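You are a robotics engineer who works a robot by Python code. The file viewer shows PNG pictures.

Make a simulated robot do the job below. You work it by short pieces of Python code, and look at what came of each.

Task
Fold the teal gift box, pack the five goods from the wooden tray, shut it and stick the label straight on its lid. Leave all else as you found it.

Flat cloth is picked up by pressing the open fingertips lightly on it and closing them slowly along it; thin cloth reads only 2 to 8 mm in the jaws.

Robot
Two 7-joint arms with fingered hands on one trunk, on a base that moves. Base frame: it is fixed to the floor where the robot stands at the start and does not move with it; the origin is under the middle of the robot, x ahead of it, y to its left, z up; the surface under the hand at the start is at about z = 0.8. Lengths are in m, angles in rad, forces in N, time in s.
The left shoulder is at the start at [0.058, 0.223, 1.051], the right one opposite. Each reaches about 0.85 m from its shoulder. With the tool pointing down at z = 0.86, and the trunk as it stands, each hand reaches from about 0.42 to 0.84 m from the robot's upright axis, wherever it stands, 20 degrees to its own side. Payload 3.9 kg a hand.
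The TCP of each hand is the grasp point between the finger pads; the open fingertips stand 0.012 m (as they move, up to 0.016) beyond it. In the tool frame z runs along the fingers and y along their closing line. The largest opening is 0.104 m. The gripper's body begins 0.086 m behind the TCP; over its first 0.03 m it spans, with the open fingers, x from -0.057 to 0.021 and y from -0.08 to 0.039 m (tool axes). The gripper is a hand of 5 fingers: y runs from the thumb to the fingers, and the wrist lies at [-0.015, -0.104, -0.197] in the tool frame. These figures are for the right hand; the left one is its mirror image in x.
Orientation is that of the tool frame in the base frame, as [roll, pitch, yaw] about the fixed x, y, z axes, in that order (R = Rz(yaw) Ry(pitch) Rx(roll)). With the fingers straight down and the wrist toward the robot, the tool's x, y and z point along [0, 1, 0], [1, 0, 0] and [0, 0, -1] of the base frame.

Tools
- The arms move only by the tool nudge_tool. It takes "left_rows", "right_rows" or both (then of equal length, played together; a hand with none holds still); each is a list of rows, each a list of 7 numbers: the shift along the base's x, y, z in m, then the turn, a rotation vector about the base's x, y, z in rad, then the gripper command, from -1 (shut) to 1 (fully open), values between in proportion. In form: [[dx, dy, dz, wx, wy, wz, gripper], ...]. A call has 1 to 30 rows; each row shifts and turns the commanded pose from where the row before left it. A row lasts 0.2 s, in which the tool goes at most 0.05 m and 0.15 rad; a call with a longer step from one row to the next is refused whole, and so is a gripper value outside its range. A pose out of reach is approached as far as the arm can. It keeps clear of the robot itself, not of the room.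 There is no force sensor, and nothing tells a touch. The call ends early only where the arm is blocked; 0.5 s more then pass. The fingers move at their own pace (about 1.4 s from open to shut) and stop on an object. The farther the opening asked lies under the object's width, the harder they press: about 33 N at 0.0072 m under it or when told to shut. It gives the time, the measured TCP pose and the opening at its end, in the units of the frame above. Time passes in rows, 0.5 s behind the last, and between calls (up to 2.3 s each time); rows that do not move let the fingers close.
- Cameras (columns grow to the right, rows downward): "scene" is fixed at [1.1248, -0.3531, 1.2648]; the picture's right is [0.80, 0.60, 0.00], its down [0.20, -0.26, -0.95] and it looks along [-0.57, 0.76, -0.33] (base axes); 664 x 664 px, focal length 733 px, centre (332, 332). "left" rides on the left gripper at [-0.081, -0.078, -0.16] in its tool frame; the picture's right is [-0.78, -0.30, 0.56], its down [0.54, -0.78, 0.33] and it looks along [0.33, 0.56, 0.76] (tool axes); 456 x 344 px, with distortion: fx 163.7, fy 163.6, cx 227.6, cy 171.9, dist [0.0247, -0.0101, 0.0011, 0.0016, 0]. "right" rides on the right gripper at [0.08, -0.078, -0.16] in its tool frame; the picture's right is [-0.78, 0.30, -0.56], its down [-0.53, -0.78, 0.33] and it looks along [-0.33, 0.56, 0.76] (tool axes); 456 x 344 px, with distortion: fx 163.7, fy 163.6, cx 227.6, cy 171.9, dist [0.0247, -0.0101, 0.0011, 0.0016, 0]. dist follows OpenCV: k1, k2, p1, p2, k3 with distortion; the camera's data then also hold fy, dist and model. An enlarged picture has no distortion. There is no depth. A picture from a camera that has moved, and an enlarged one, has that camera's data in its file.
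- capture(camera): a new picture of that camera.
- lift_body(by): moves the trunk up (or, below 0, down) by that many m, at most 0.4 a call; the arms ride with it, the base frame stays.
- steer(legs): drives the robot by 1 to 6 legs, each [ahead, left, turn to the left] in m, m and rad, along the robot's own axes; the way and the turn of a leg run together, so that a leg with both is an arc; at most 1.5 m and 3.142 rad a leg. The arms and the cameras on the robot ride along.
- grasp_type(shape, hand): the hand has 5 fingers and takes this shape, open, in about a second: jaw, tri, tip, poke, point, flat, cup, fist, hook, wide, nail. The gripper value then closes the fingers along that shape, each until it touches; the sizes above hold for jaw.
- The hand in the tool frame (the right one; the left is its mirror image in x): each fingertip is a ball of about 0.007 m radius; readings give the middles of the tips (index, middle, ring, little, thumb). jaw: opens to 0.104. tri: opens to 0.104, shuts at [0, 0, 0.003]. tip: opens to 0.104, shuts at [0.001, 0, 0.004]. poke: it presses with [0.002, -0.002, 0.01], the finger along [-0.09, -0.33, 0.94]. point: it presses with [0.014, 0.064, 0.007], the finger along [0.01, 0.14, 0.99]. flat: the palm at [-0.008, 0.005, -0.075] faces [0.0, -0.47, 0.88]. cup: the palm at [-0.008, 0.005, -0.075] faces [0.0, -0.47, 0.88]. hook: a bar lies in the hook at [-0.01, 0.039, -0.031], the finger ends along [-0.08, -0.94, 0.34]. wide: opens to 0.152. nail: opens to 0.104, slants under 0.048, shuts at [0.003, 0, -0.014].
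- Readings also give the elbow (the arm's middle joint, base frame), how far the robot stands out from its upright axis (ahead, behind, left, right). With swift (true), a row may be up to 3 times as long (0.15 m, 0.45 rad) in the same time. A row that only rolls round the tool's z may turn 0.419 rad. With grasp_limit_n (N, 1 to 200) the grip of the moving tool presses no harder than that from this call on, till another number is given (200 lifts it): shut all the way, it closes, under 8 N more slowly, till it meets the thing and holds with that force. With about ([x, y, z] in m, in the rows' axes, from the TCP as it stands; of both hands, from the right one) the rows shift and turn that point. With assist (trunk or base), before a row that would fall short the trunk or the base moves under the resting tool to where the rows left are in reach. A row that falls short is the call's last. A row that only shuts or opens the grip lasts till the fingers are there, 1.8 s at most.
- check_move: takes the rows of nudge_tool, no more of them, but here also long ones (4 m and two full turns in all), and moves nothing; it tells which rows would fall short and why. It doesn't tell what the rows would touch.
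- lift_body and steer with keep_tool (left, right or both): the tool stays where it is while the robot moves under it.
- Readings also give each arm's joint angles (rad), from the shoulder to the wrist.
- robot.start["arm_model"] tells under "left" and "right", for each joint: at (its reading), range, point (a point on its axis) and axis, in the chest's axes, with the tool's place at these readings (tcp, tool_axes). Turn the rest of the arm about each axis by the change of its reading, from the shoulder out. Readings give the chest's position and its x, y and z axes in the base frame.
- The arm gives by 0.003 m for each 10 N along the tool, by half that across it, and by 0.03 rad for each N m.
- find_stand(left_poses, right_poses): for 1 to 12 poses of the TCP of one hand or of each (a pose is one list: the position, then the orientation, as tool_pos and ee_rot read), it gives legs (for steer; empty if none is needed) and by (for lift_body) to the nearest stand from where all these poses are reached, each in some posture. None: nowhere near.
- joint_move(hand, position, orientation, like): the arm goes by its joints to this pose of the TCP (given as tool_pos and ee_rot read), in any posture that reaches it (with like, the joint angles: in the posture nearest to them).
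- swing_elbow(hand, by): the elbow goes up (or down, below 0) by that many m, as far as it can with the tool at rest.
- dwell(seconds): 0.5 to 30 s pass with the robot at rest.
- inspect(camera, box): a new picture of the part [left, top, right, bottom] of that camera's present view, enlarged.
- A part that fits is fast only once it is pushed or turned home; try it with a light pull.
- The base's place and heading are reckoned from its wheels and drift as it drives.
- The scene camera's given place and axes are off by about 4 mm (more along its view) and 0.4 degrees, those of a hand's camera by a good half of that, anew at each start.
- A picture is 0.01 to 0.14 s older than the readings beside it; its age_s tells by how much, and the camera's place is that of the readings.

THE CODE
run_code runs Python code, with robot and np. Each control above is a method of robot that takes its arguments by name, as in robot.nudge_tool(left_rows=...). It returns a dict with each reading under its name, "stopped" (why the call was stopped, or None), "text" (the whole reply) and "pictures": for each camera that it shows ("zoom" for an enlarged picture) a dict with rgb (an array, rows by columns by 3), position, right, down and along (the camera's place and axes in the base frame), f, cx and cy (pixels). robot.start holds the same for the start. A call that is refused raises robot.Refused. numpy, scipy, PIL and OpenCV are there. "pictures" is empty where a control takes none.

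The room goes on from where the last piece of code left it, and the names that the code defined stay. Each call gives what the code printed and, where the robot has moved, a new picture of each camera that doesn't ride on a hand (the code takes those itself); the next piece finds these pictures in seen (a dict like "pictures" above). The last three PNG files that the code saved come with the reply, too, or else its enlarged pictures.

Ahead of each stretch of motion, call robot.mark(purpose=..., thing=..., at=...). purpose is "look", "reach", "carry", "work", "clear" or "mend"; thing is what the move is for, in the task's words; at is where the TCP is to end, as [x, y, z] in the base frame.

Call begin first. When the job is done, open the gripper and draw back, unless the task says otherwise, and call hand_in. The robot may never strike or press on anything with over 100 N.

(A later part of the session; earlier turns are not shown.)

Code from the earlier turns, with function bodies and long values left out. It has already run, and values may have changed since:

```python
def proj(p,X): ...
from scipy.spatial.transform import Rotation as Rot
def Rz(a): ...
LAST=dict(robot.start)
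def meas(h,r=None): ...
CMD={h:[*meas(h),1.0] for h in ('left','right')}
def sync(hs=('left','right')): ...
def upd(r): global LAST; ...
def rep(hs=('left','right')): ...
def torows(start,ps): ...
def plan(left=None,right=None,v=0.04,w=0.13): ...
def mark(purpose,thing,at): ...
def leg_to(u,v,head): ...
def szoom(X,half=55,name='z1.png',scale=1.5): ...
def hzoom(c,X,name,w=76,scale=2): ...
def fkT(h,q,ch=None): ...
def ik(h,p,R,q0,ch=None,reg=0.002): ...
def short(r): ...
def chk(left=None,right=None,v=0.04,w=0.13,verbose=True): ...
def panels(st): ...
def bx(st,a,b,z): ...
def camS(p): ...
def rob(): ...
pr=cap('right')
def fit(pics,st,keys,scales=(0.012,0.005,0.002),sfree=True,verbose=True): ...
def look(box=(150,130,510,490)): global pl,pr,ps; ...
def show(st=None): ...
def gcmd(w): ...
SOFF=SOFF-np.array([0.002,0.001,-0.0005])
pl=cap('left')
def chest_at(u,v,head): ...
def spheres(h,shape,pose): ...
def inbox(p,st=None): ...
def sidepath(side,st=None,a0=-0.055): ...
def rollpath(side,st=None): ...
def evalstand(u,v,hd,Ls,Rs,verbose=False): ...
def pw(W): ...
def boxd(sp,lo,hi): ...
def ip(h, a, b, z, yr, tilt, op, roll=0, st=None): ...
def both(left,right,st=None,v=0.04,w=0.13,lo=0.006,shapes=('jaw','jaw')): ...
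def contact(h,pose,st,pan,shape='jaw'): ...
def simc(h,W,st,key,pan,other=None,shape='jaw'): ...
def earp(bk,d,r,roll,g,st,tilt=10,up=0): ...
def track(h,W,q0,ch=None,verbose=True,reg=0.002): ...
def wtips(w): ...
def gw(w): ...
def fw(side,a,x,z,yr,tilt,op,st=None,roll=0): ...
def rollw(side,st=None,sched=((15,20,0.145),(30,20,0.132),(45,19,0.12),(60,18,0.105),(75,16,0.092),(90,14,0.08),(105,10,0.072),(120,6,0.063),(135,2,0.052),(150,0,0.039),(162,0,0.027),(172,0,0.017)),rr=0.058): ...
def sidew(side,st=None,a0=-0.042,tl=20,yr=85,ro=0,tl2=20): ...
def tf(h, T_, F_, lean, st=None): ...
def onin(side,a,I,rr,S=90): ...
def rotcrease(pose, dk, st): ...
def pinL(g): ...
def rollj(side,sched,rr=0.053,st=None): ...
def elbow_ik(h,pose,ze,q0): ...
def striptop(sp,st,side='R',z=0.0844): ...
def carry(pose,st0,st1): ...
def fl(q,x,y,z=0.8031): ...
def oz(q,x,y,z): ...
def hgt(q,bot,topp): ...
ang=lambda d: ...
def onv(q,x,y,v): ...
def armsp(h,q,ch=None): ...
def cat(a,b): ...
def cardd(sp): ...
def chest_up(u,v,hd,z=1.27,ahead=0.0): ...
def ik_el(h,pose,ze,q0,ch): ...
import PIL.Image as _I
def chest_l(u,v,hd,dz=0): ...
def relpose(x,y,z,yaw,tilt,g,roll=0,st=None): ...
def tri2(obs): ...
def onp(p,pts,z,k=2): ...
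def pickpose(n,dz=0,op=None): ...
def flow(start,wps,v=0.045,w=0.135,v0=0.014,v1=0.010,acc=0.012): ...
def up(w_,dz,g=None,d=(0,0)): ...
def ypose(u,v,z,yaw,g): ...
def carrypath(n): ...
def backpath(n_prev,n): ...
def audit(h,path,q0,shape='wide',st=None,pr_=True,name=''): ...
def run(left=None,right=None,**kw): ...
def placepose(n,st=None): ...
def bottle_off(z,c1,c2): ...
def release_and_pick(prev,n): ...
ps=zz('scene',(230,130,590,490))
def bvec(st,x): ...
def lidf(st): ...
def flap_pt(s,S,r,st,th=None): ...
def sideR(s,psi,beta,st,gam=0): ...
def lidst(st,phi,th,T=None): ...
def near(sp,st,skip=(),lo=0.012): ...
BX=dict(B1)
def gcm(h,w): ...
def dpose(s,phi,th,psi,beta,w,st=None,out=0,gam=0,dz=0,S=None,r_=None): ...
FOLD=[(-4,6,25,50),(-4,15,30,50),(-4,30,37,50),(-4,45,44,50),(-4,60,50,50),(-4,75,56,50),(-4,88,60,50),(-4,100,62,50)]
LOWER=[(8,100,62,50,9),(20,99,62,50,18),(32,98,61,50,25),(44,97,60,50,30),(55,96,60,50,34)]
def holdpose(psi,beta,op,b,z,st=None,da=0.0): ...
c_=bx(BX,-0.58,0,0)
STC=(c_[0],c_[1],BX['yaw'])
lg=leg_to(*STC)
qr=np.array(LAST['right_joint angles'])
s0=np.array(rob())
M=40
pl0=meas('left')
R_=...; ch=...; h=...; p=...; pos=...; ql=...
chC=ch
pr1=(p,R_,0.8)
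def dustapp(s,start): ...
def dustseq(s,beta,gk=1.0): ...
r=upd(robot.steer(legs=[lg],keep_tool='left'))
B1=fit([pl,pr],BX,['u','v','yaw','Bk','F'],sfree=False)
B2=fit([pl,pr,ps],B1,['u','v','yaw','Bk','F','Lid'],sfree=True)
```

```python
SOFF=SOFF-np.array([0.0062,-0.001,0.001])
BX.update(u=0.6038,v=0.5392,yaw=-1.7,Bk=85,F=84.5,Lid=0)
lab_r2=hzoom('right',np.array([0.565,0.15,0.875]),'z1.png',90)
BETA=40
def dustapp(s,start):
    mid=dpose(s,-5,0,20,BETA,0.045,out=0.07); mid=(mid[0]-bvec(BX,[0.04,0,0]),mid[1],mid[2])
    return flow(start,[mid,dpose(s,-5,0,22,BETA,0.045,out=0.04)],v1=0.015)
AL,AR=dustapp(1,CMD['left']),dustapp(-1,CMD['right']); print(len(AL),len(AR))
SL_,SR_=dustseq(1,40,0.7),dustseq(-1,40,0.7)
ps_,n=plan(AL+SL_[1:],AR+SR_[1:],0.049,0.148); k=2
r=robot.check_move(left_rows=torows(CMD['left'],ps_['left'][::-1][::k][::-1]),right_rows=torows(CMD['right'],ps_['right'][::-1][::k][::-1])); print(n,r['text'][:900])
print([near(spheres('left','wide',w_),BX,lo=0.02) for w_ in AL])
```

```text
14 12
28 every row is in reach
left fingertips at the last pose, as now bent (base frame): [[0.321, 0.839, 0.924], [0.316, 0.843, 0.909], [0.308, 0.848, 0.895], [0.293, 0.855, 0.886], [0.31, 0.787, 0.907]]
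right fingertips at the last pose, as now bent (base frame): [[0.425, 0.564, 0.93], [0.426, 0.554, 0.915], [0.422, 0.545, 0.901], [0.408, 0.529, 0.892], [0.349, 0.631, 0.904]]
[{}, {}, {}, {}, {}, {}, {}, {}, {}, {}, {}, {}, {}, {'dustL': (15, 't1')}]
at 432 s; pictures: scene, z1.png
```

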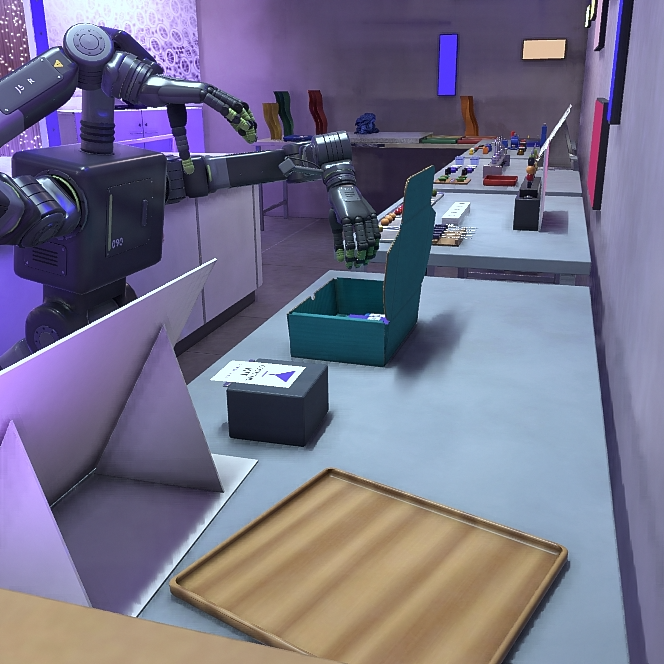

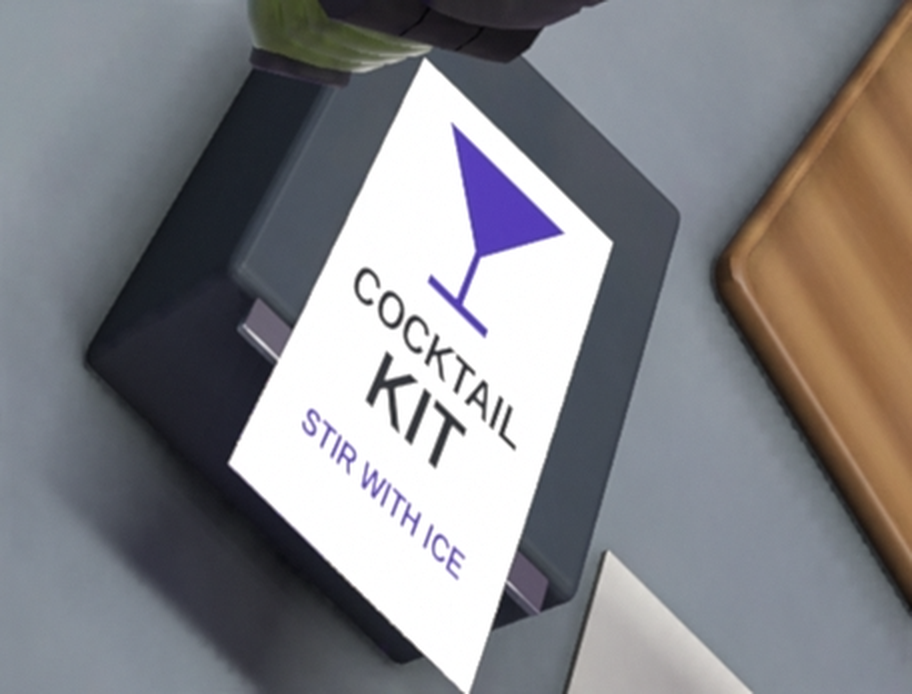

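```python
mark('reach','dust flaps of the teal gift box',AL[-1][0])
run(AL,AR)
look((200,130,560,490)); B2=fit([pl,pr,ps],BX,['u','v','yaw','Lid','DL','DR'],sfree=True); show(B2)
SL_,SR_=dustseq(1,40,0.7),dustseq(-1,40,0.7)
for hh,W in (('left',SL_),('right',SR_)):
    Q=track(hh,W,LAST[hh+'_joint angles'],verbose=False); print(hh,Q[9].round(2),Q[-1].round(2))
print(chk(SL_[1:],SR_[1:],0.049,0.148))
```

```text
t 436.1 stopped: None
left pos [0.6979 0.7291 1.0246] err mm [-0.7 -0.5 -2.1] rot err [ 0.    -0.002  0.003] w 0.0428 elbow [0.3  1.02 1.07] q [ 1.78  0.95 -1.36  1.6   1.29 -0.82  1.45]
right pos [0.6889 0.3437 1.0261] err mm [ 1.8  0.1 -0.6] rot err [-0.005 -0.002  0.004] w 0.0439 elbow [0.27 0.07 1.11] q [ 2.02  0.9  -1.71  1.59  1.38 -0.67  1.53]
{'u': 0.6054, 'v': 0.5399, 'yaw': -1.6, 'Lid': -0.1, 'DL': 0.1, 'DR': -0.3} inliers [0.59, 0.63, 0.83] scene off [ 1.9 -1.8  0.9]
left [ 1.78  0.59 -1.42  1.86  0.62 -1.66  2.55] [ 1.52  0.69 -1.76  2.25 -0.17 -1.81  2.96]
right [ 2.01  0.52 -1.7   1.83  0.77 -1.54  2.71] [ 1.54  0.61 -1.78  2.22 -0.14 -1.84  2.97]
14 rows; every row is in reach
True
at 436 s; pictures: scene, z1.png, z2.png, z3.png
```

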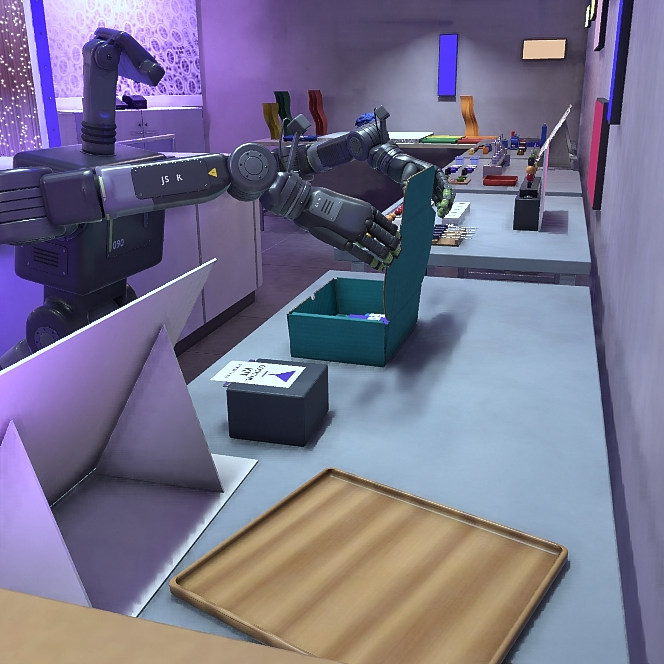

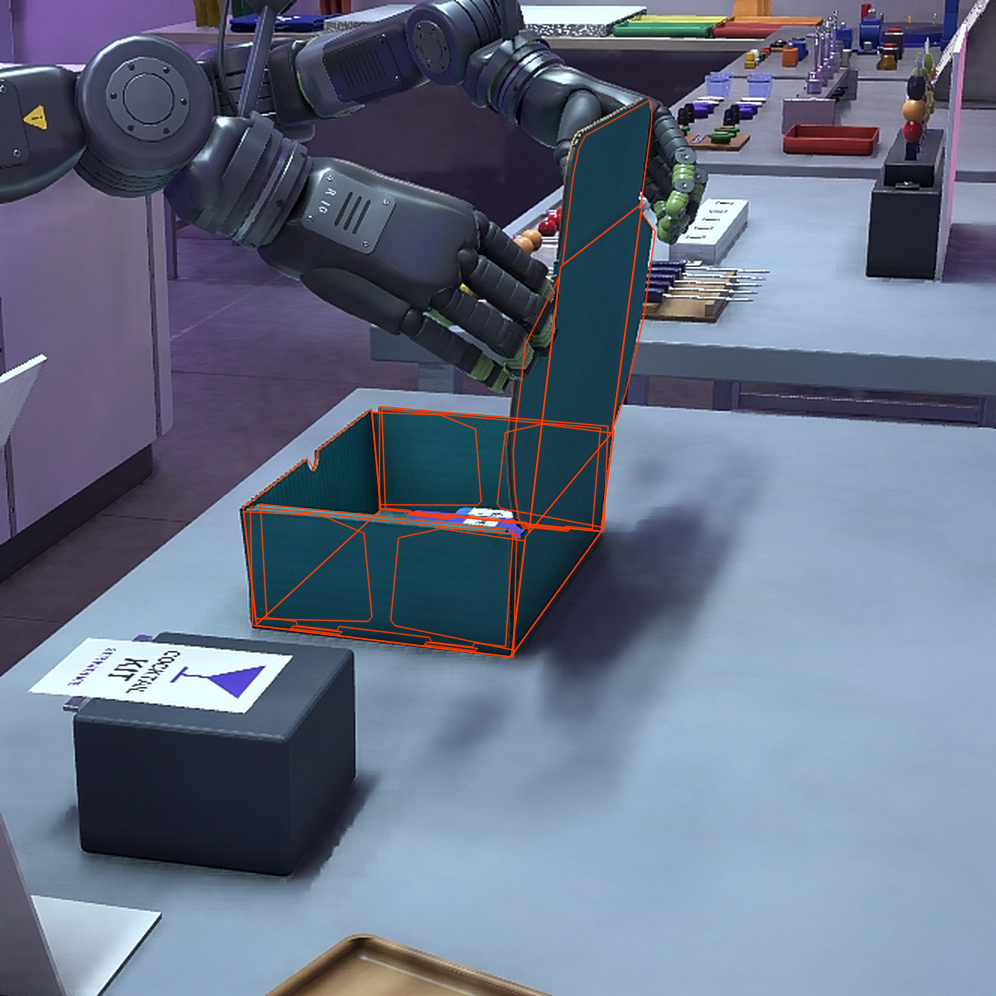

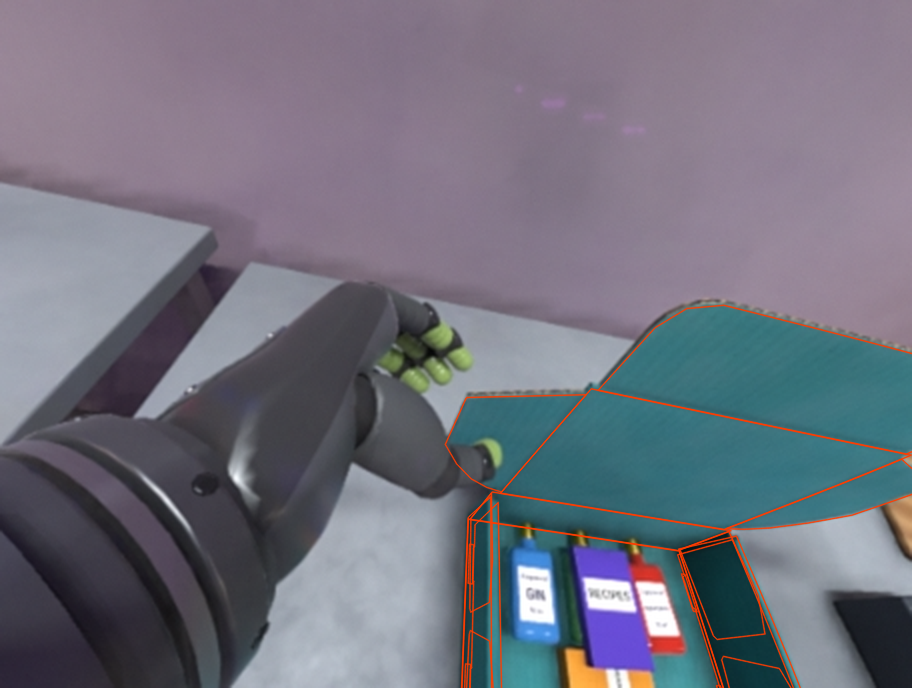

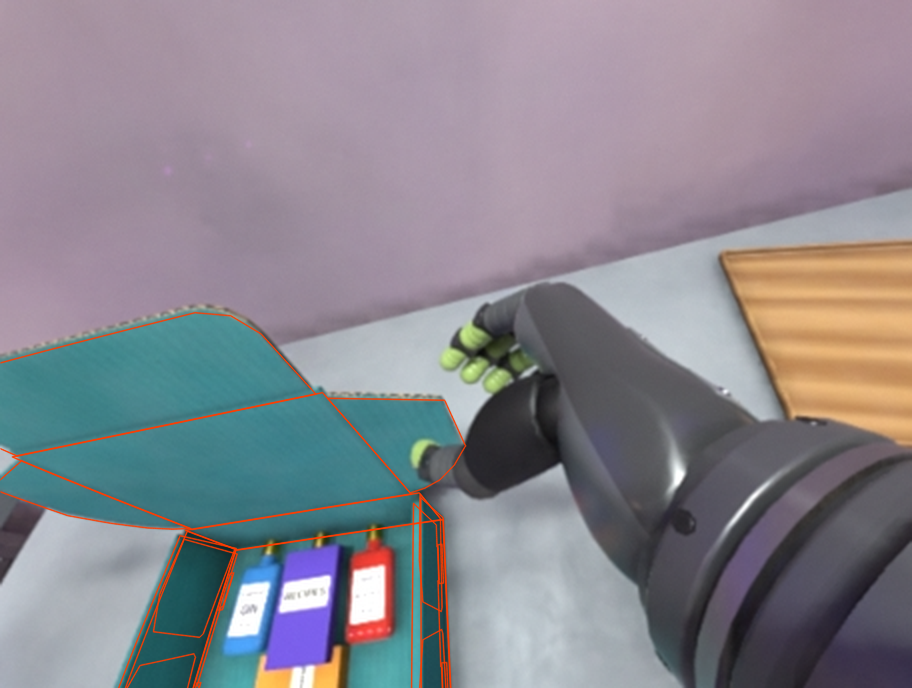

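```python
BX.update(u=0.6055,v=0.5398,yaw=-1.6,Lid=0); SOFF=SOFF-np.array([0.0019,-0.0018,0.0009])
def dp(s,f,w=None,**kw): return dpose(s,f[0],f[1],f[2],BETA,w,gam=(f[4]*0.7 if len(f)>4 else 0),**kw)
mark('reach','dust flaps of the teal gift box',dp(1,(-5,0,22))[0])
run(*[[dp(s,(-5,0,22),0.04,out=0.018)+(1,),dp(s,(-5,0,22),0.03)+(1,),dp(s,(-4.5,3,22),0.018)+(1,),(None,None,-1,1)] for s in (1,-1)],grasp_limit_n=14)
mark('work','dust flaps of the teal gift box',dp(1,FOLD[-1])[0])
run(*[[dp(s,f,dz=-0.001)+(1,) for f in FOLD[1:5]] for s in (1,-1)])
look((200,130,560,490)); B2=fit([pl,pr,ps],lidst(BX,-4,60),['u','v','yaw','Lid','DL','DR'],sfree=False); show(B2)
```

```text
t 438.9 stopped: None
left pos [0.7066 0.7051 1.0011] err mm [-0.8  3.5 -0.1] rot err [-0.001 -0.005 -0.002] w 0.0065 elbow [0.31 1.   1.06] q [ 1.73  0.89 -1.38  1.6   1.2  -0.78  1.53]
right pos [0.6961 0.3705 1.0029] err mm [-2.1 -2.1  1.7] rot err [-0.003 -0.001 -0.001] w 0.0078 elbow [0.29 0.09 1.11] q [ 1.98  0.84 -1.73  1.59  1.26 -0.63  1.66]
t 440.2 stopped: None
left pos [0.6696 0.6887 1.0045] err mm [-0.3  8.2  1.8] rot err [ 0.    -0.005  0.011] w 0.0039 elbow [0.34 0.98 1.07] q [ 1.78  0.79 -1.42  1.9   0.68 -1.36  2.35]
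right pos [0.6613 0.3919 1.0045] err mm [-0.7 -3.8  1.8] rot err [-0.003 -0.002 -0.007] w 0.0062 elbow [0.31 0.12 1.13] q [ 2.03  0.72 -1.73  1.88  0.77 -1.25  2.52]
{'u': 0.6044, 'v': 0.5396, 'yaw': -1.3, 'Lid': 0.7, 'DL': 55.0, 'DR': 56.7} inliers [0.58, 0.44, 0.58] scene off [-0.  -0.  -0.1]
at 440 s; pictures: scene, z1.png, z2.png, z3.png
```

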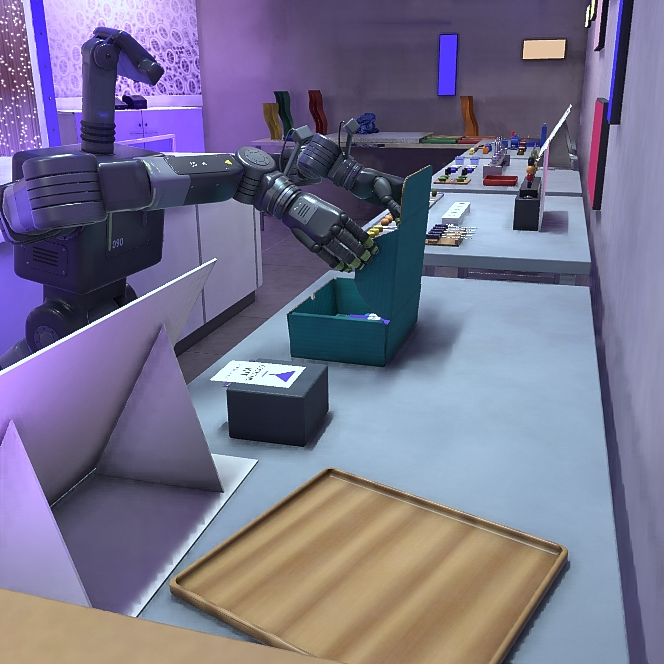

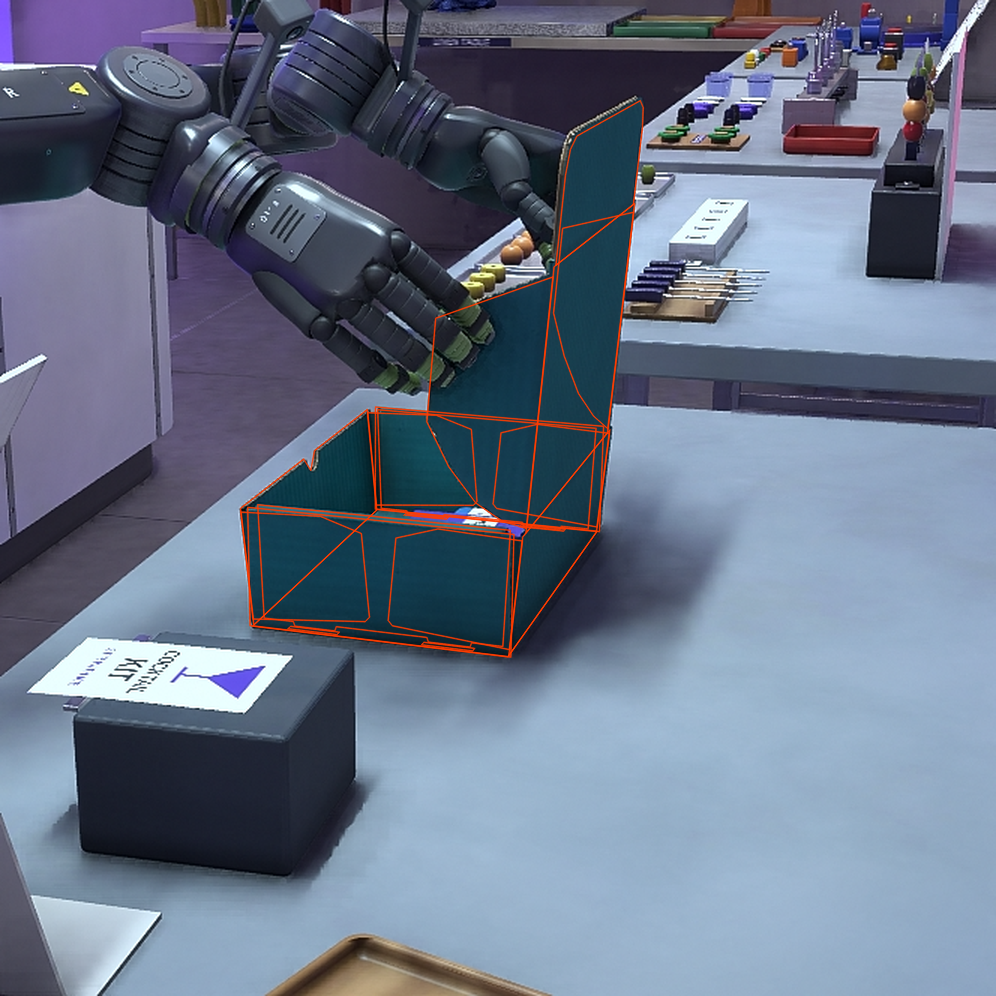

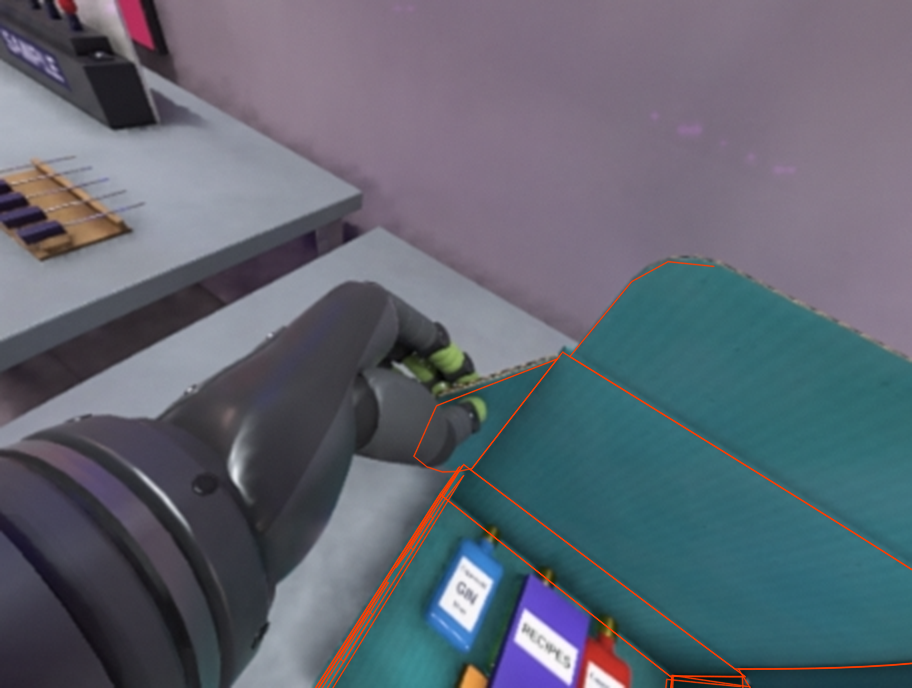

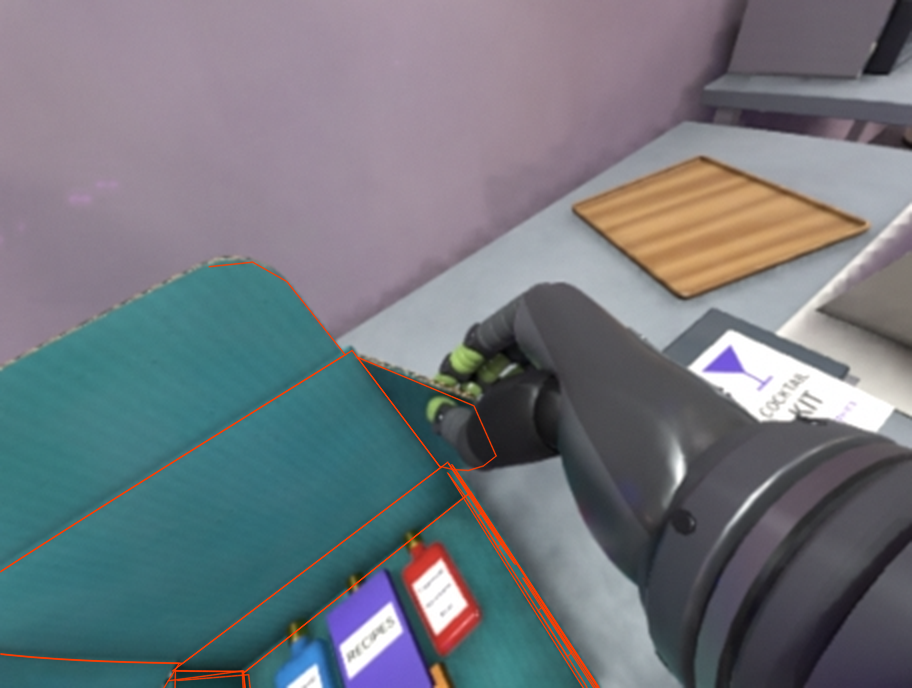

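```python
INW={1:0.007,-1:0.0035}
def dq(s,f,k=1.0,**kw):
    w_=dp(s,f,**kw); return (w_[0]-s*k*INW[s]*bvec(BX,[0,1,0]),w_[1],w_[2],1)
run(*[[dq(s,f,k,dz=-0.001) for f,k in zip(FOLD[5:],(0.5,0.8,1.0))] for s in (1,-1)])
look((200,130,560,490)); B2=fit([pl,pr,ps],lidst(BX,-4,98),['u','v','yaw','Lid','DL','DR'],sfree=False); show(B2)
```

```text
t 441.4 stopped: None
left pos [0.6615 0.6542 1.0038] err mm [-2.   9.9  0.7] rot err [ 0.002 -0.008  0.025] w 0.0055 elbow [0.38 0.92 1.08] q [ 1.8   0.58 -1.45  1.86  0.62 -1.67  2.58]
right pos [0.6554 0.4251 1.0073] err mm [-2.1 -3.6  4.2] rot err [-0.005 -0.009 -0.014] w 0.0059 elbow [0.35 0.17 1.14] q [ 2.04  0.51 -1.74  1.82  0.78 -1.53  2.74]
{'u': 0.6049, 'v': 0.5397, 'yaw': -1.5, 'Lid': -1.9, 'DL': 109.8, 'DR': 109.4} inliers [0.54, 0.52, 0.62] scene off [ 0.1  0.  -0.1]
at 441 s; pictures: scene, z1.png, z2.png, z3.png
```

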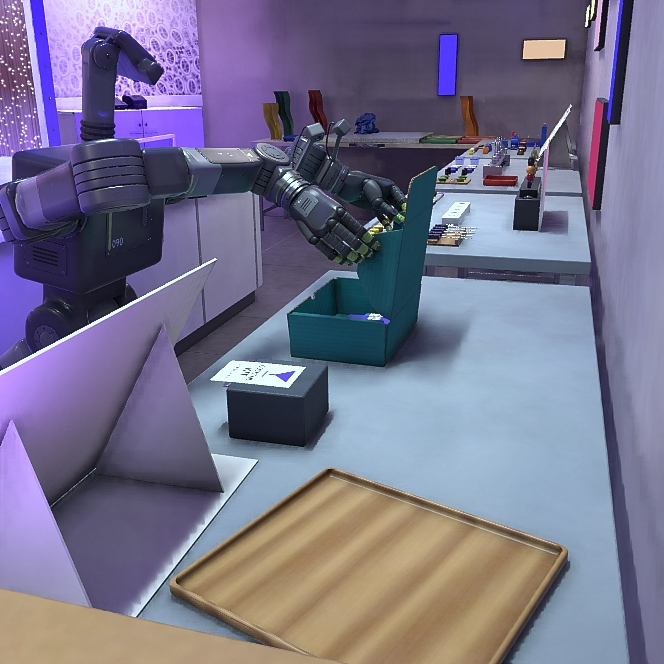

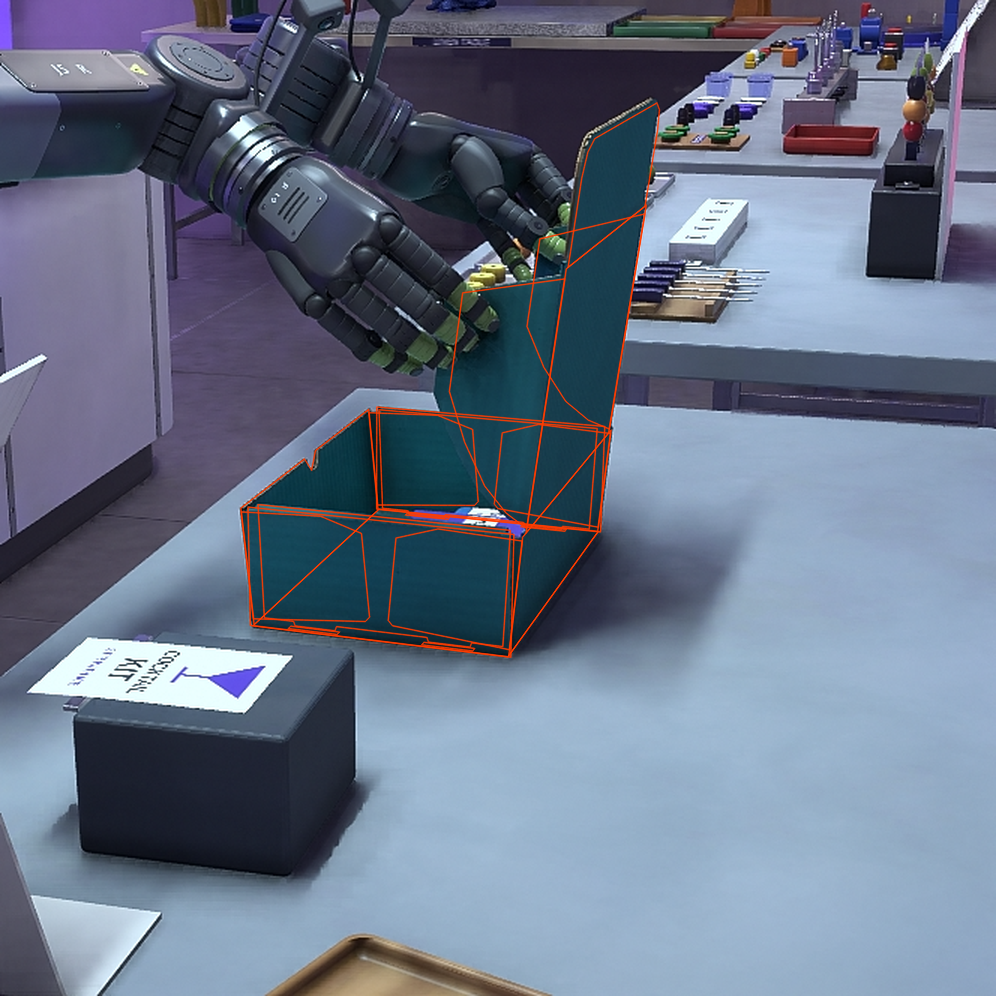

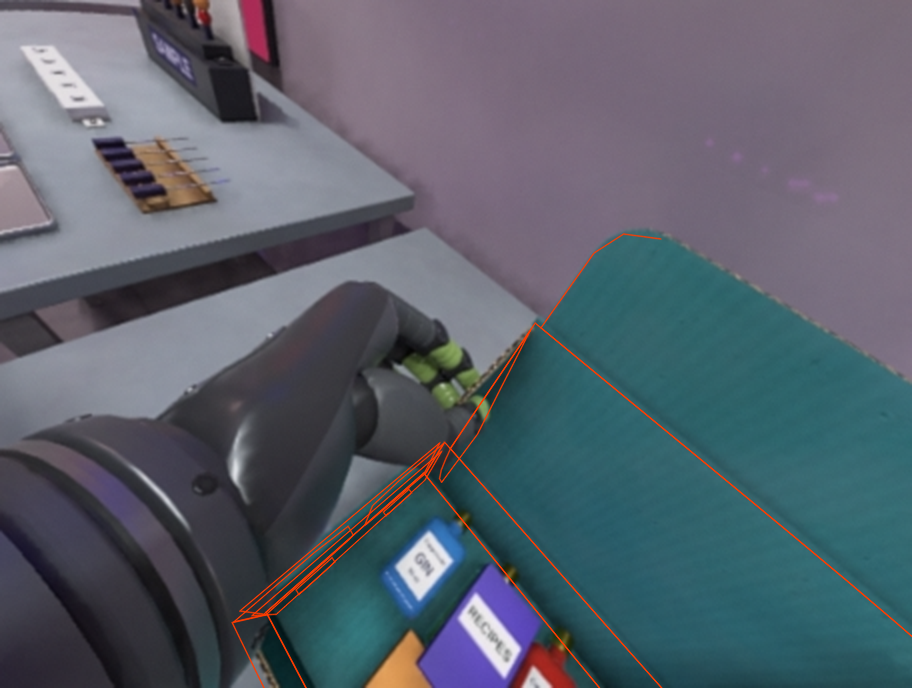

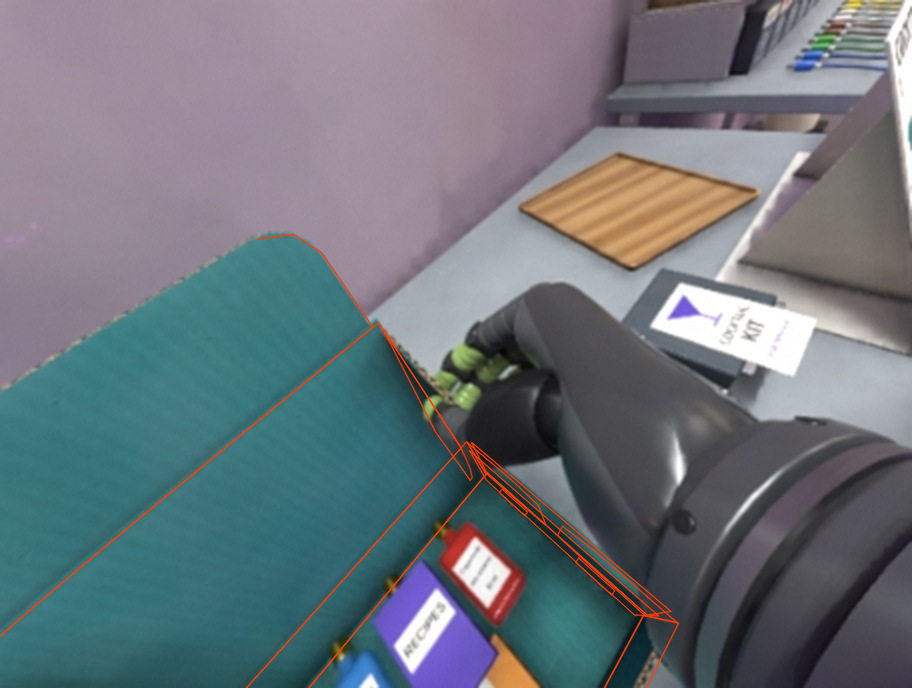

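```python
from PIL import ImageDraw
S0={**B2,'DL':95,'DR':95}
def flaplines(pic,st,key,pan,vals,name,k=2):
    im=_I.fromarray(pic['rgb']).resize((pic['rgb'].shape[1]*k,pic['rgb'].shape[0]*k),_I.LANCZOS); d=ImageDraw.Draw(im); q=camS(pic)
    for v_,col in zip(vals,('red','yellow','white','cyan','magenta')):
        P_=panels({**st,key:v_})[pan]; uv=[tuple(np.array(proj(q,x)[0])*k) for x in P_]; d.line(uv+[uv[0]],fill=col,width=1)
    im.save(name)
zl=hzoom('left',flap_pt(1,0.14,0.035,S0)[0],'z0.png',80); flaplines(zl,S0,'DL','dustL',(85,95,105),'z1.png')
zr=hzoom('right',flap_pt(-1,0.14,0.035,S0)[0],'z0.png',80); flaplines(zr,S0,'DR','dustR',(85,95,105),'z2.png')
zs=szoom(flap_pt(-1,0.08,0.035,S0)[0],60,'z0.png'); flaplines(zs,S0,'DR','dustR',(85,95,105),'z3.png',1)
import os; os.remove('z0.png')
```

```text
at 441 s; pictures: z1.png, z2.png, z3.png
```

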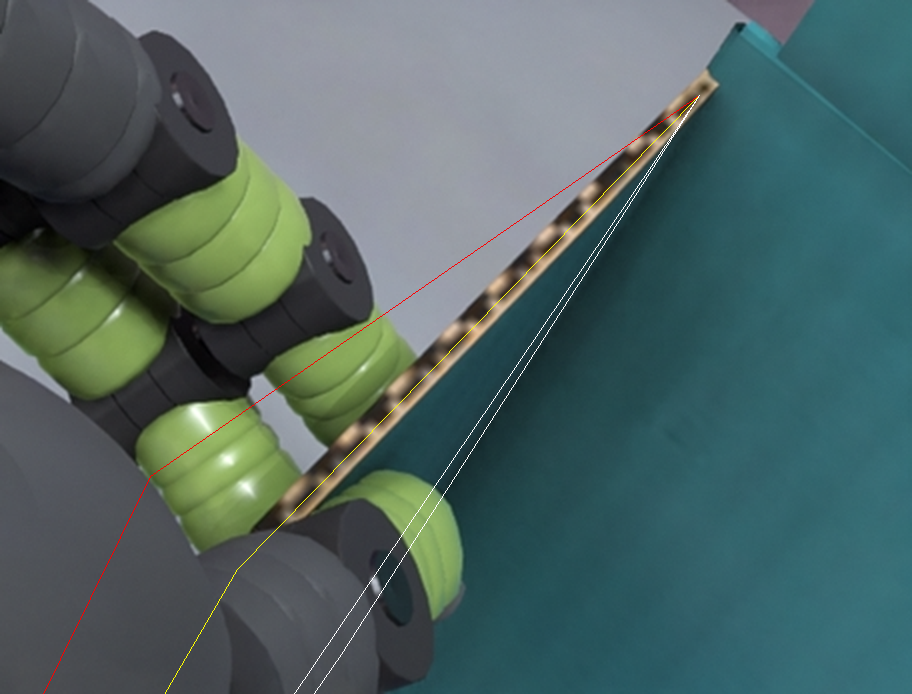

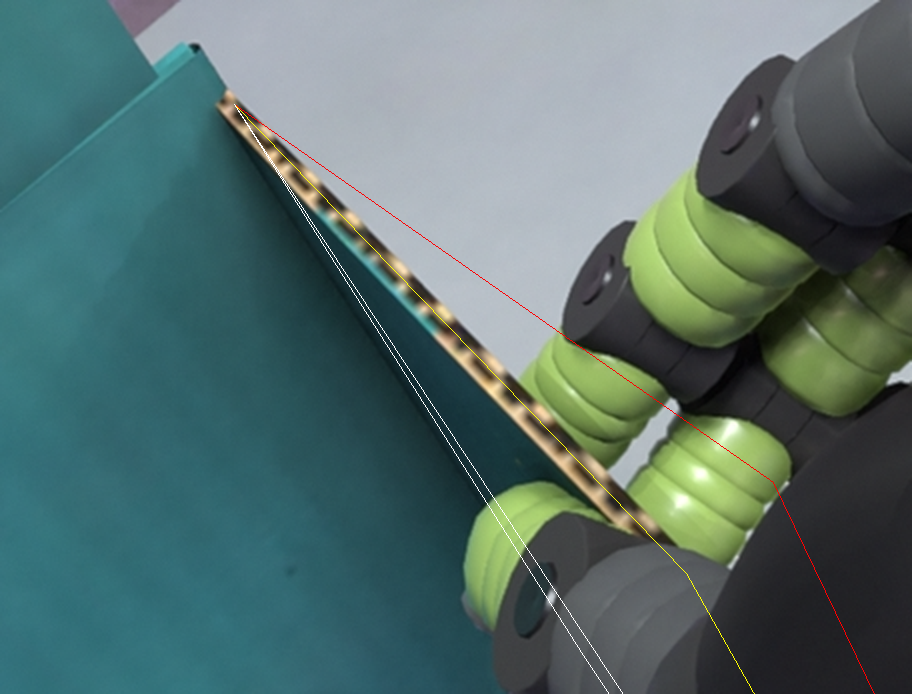

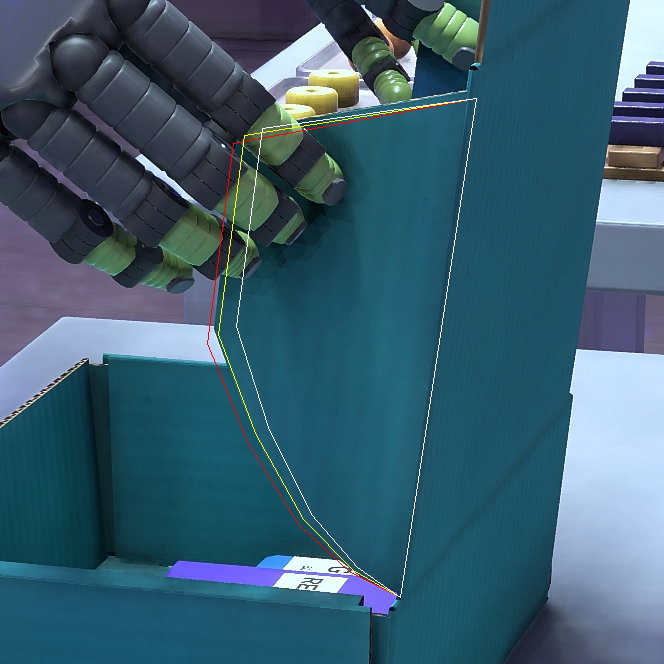

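```python
BX.update(u=0.605,v=0.5397,yaw=-1.5,Lid=-2,DL=95,DR=95)
H,es,ef,eb=lidf(BX)
for hh in ('left','right'):
    d=meas(hh)[0]-H; print(hh,round(d@es,4),round(d@ef,4),round(d@eb,4))
C0={hh:tuple(CMD[hh]) for hh in CMD}
def lower(hh,dphi,k=0.45,H=H,eb=eb):
    Q_=Rot.from_rotvec(-eb*np.radians(dphi)).as_matrix(); Q2=Rot.from_rotvec(-eb*np.radians(dphi*k)).as_matrix()
    return (H+Q_@(C0[hh][0]-H),Q2@C0[hh][1],-1,1)
for dphi in (35,55,60,63):
    st_=lidst(BX,-7+dphi,95)
    print(dphi,[near(spheres(hh,sh,(lower(hh,dphi)[0]+meas(hh)[0]-C0[hh][0],lower(hh,dphi)[1],gcm(hh,0.006))),st_,skip=('dustL','dustR')) for hh,sh in (('left','wide'),('right','jaw'))])
print(chk([lower('left',d) for d in range(6,64,6)],[lower('right',d) for d in range(6,64,6)],0.049,0.148))
mark('work','lid of the teal gift box',lower('left',60)[0])
run([lower('left',d) for d in (5,12,20,28,35)],[lower('right',d) for d in (5,12,20,28,35)],grasp_limit_n=10)
look((200,130,560,490)); B2=fit([pl,pr,ps],lidst(BX,28,95),['u','v','yaw','Lid'],sfree=False); show(B2)
```

```text
left 0.1188 0.0523 0.1159
right 0.1223 0.0529 -0.1133
35 [{}, {}]
55 [{'outL': (9, 't3')}, {'outR': (8, 't3')}]
60 [{'outL': (0, 't2'), 'inL': (5, 't2')}, {'outR': (2, 't2'), 'inR': (5, 't2')}]
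63 [{'outL': (-4, 't2'), 'inL': (3, 't2')}, {'outR': (-4, 't2'), 'inR': (1, 't2')}]
10 rows; every row is in reach
True
t 443.1 stopped: None
left pos [0.5975 0.6528 0.9638] err mm [-1.5  6.8  3.3] rot err [-0.008 -0.013  0.022] w 0.0053 elbow [0.37 0.94 1.03] q [ 1.62  0.64 -1.58  2.19  0.16 -1.82  2.85]
right pos [0.5924 0.4276 0.9655] err mm [-0.7 -2.8  5.2] rot err [ 0.004 -0.007 -0.016] w 0.0065 elbow [0.35 0.16 1.05] q [ 1.72  0.57 -1.68  2.15  0.23 -1.81  2.92]
{'u': 0.6104, 'v': 0.5396, 'yaw': -1.5, 'Lid': 32.5} inliers [0.47, 0.5, 0.66] scene off [ 0.2  0.  -0. ]
at 443 s; pictures: scene, z1.png, z2.png, z3.png
```

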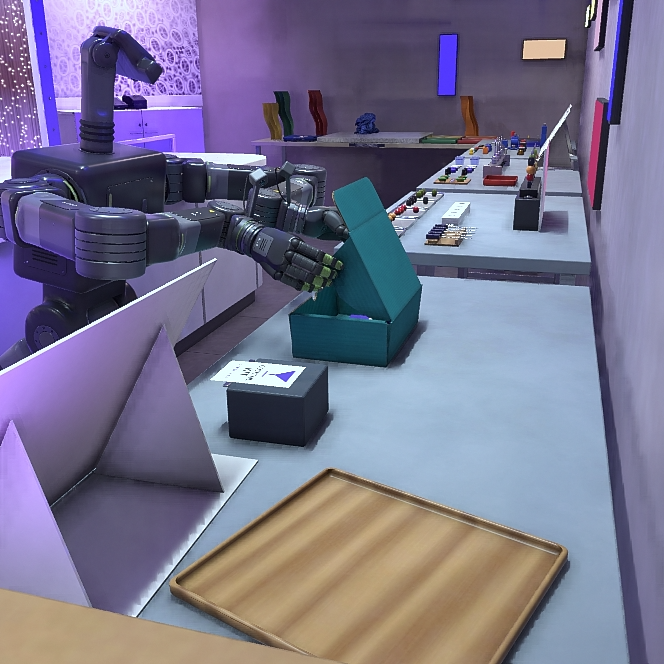

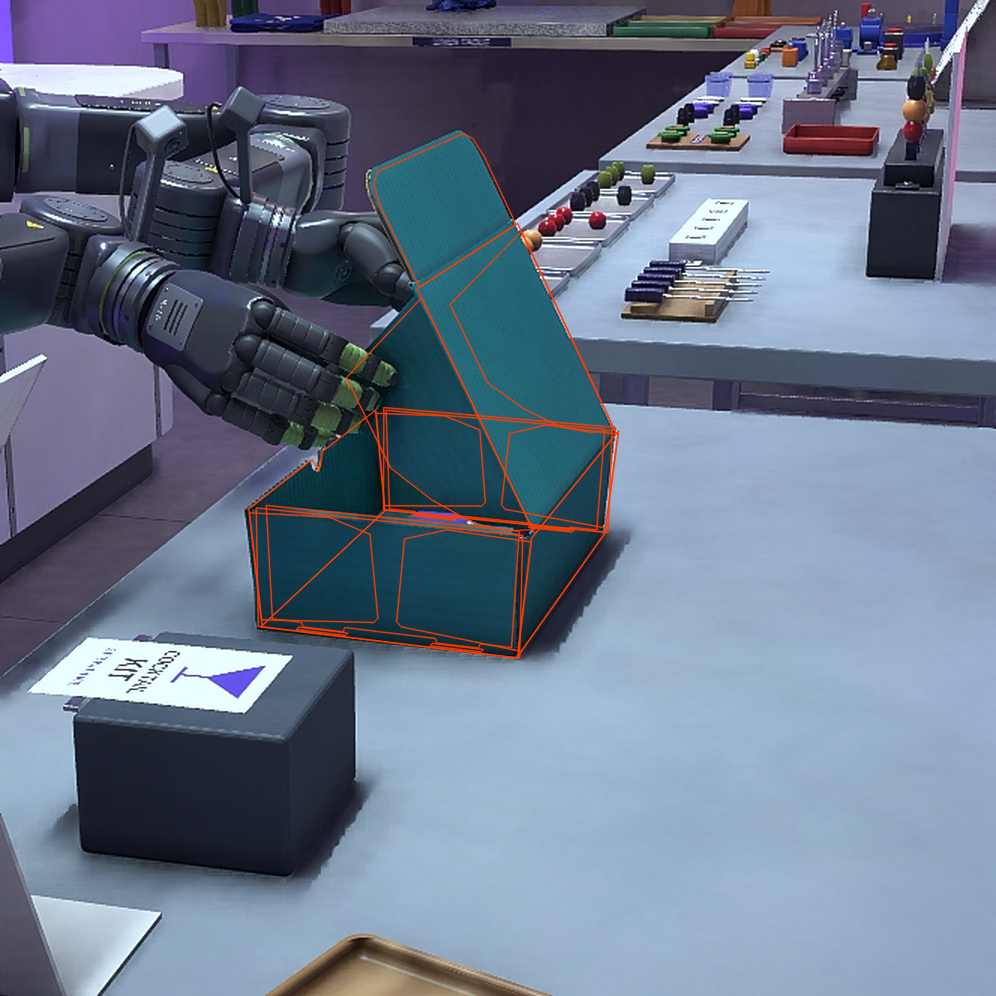

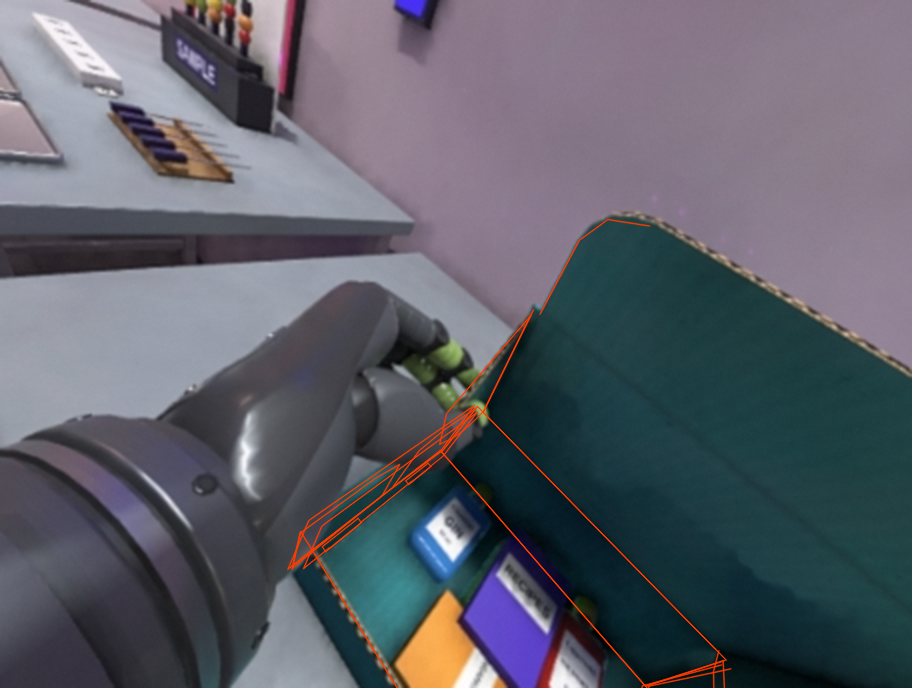

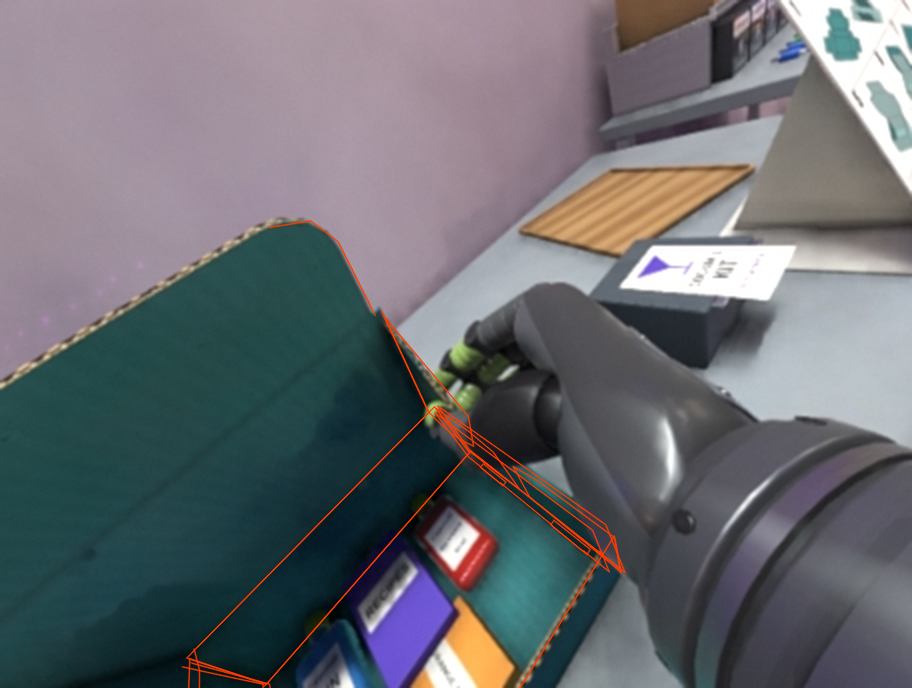

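```python
z1=szoom(bx(B2,0.06,-0.12,0.89),45,'z1.png')
z2=hzoom('left',bx(B2,0.06,-0.12,0.89),'z2.png',90)
z3=hzoom('right',bx(B2,0.06,0.12,0.89),'z3.png',90)
```

```text
at 443 s; pictures: z1.png, z2.png, z3.png
```

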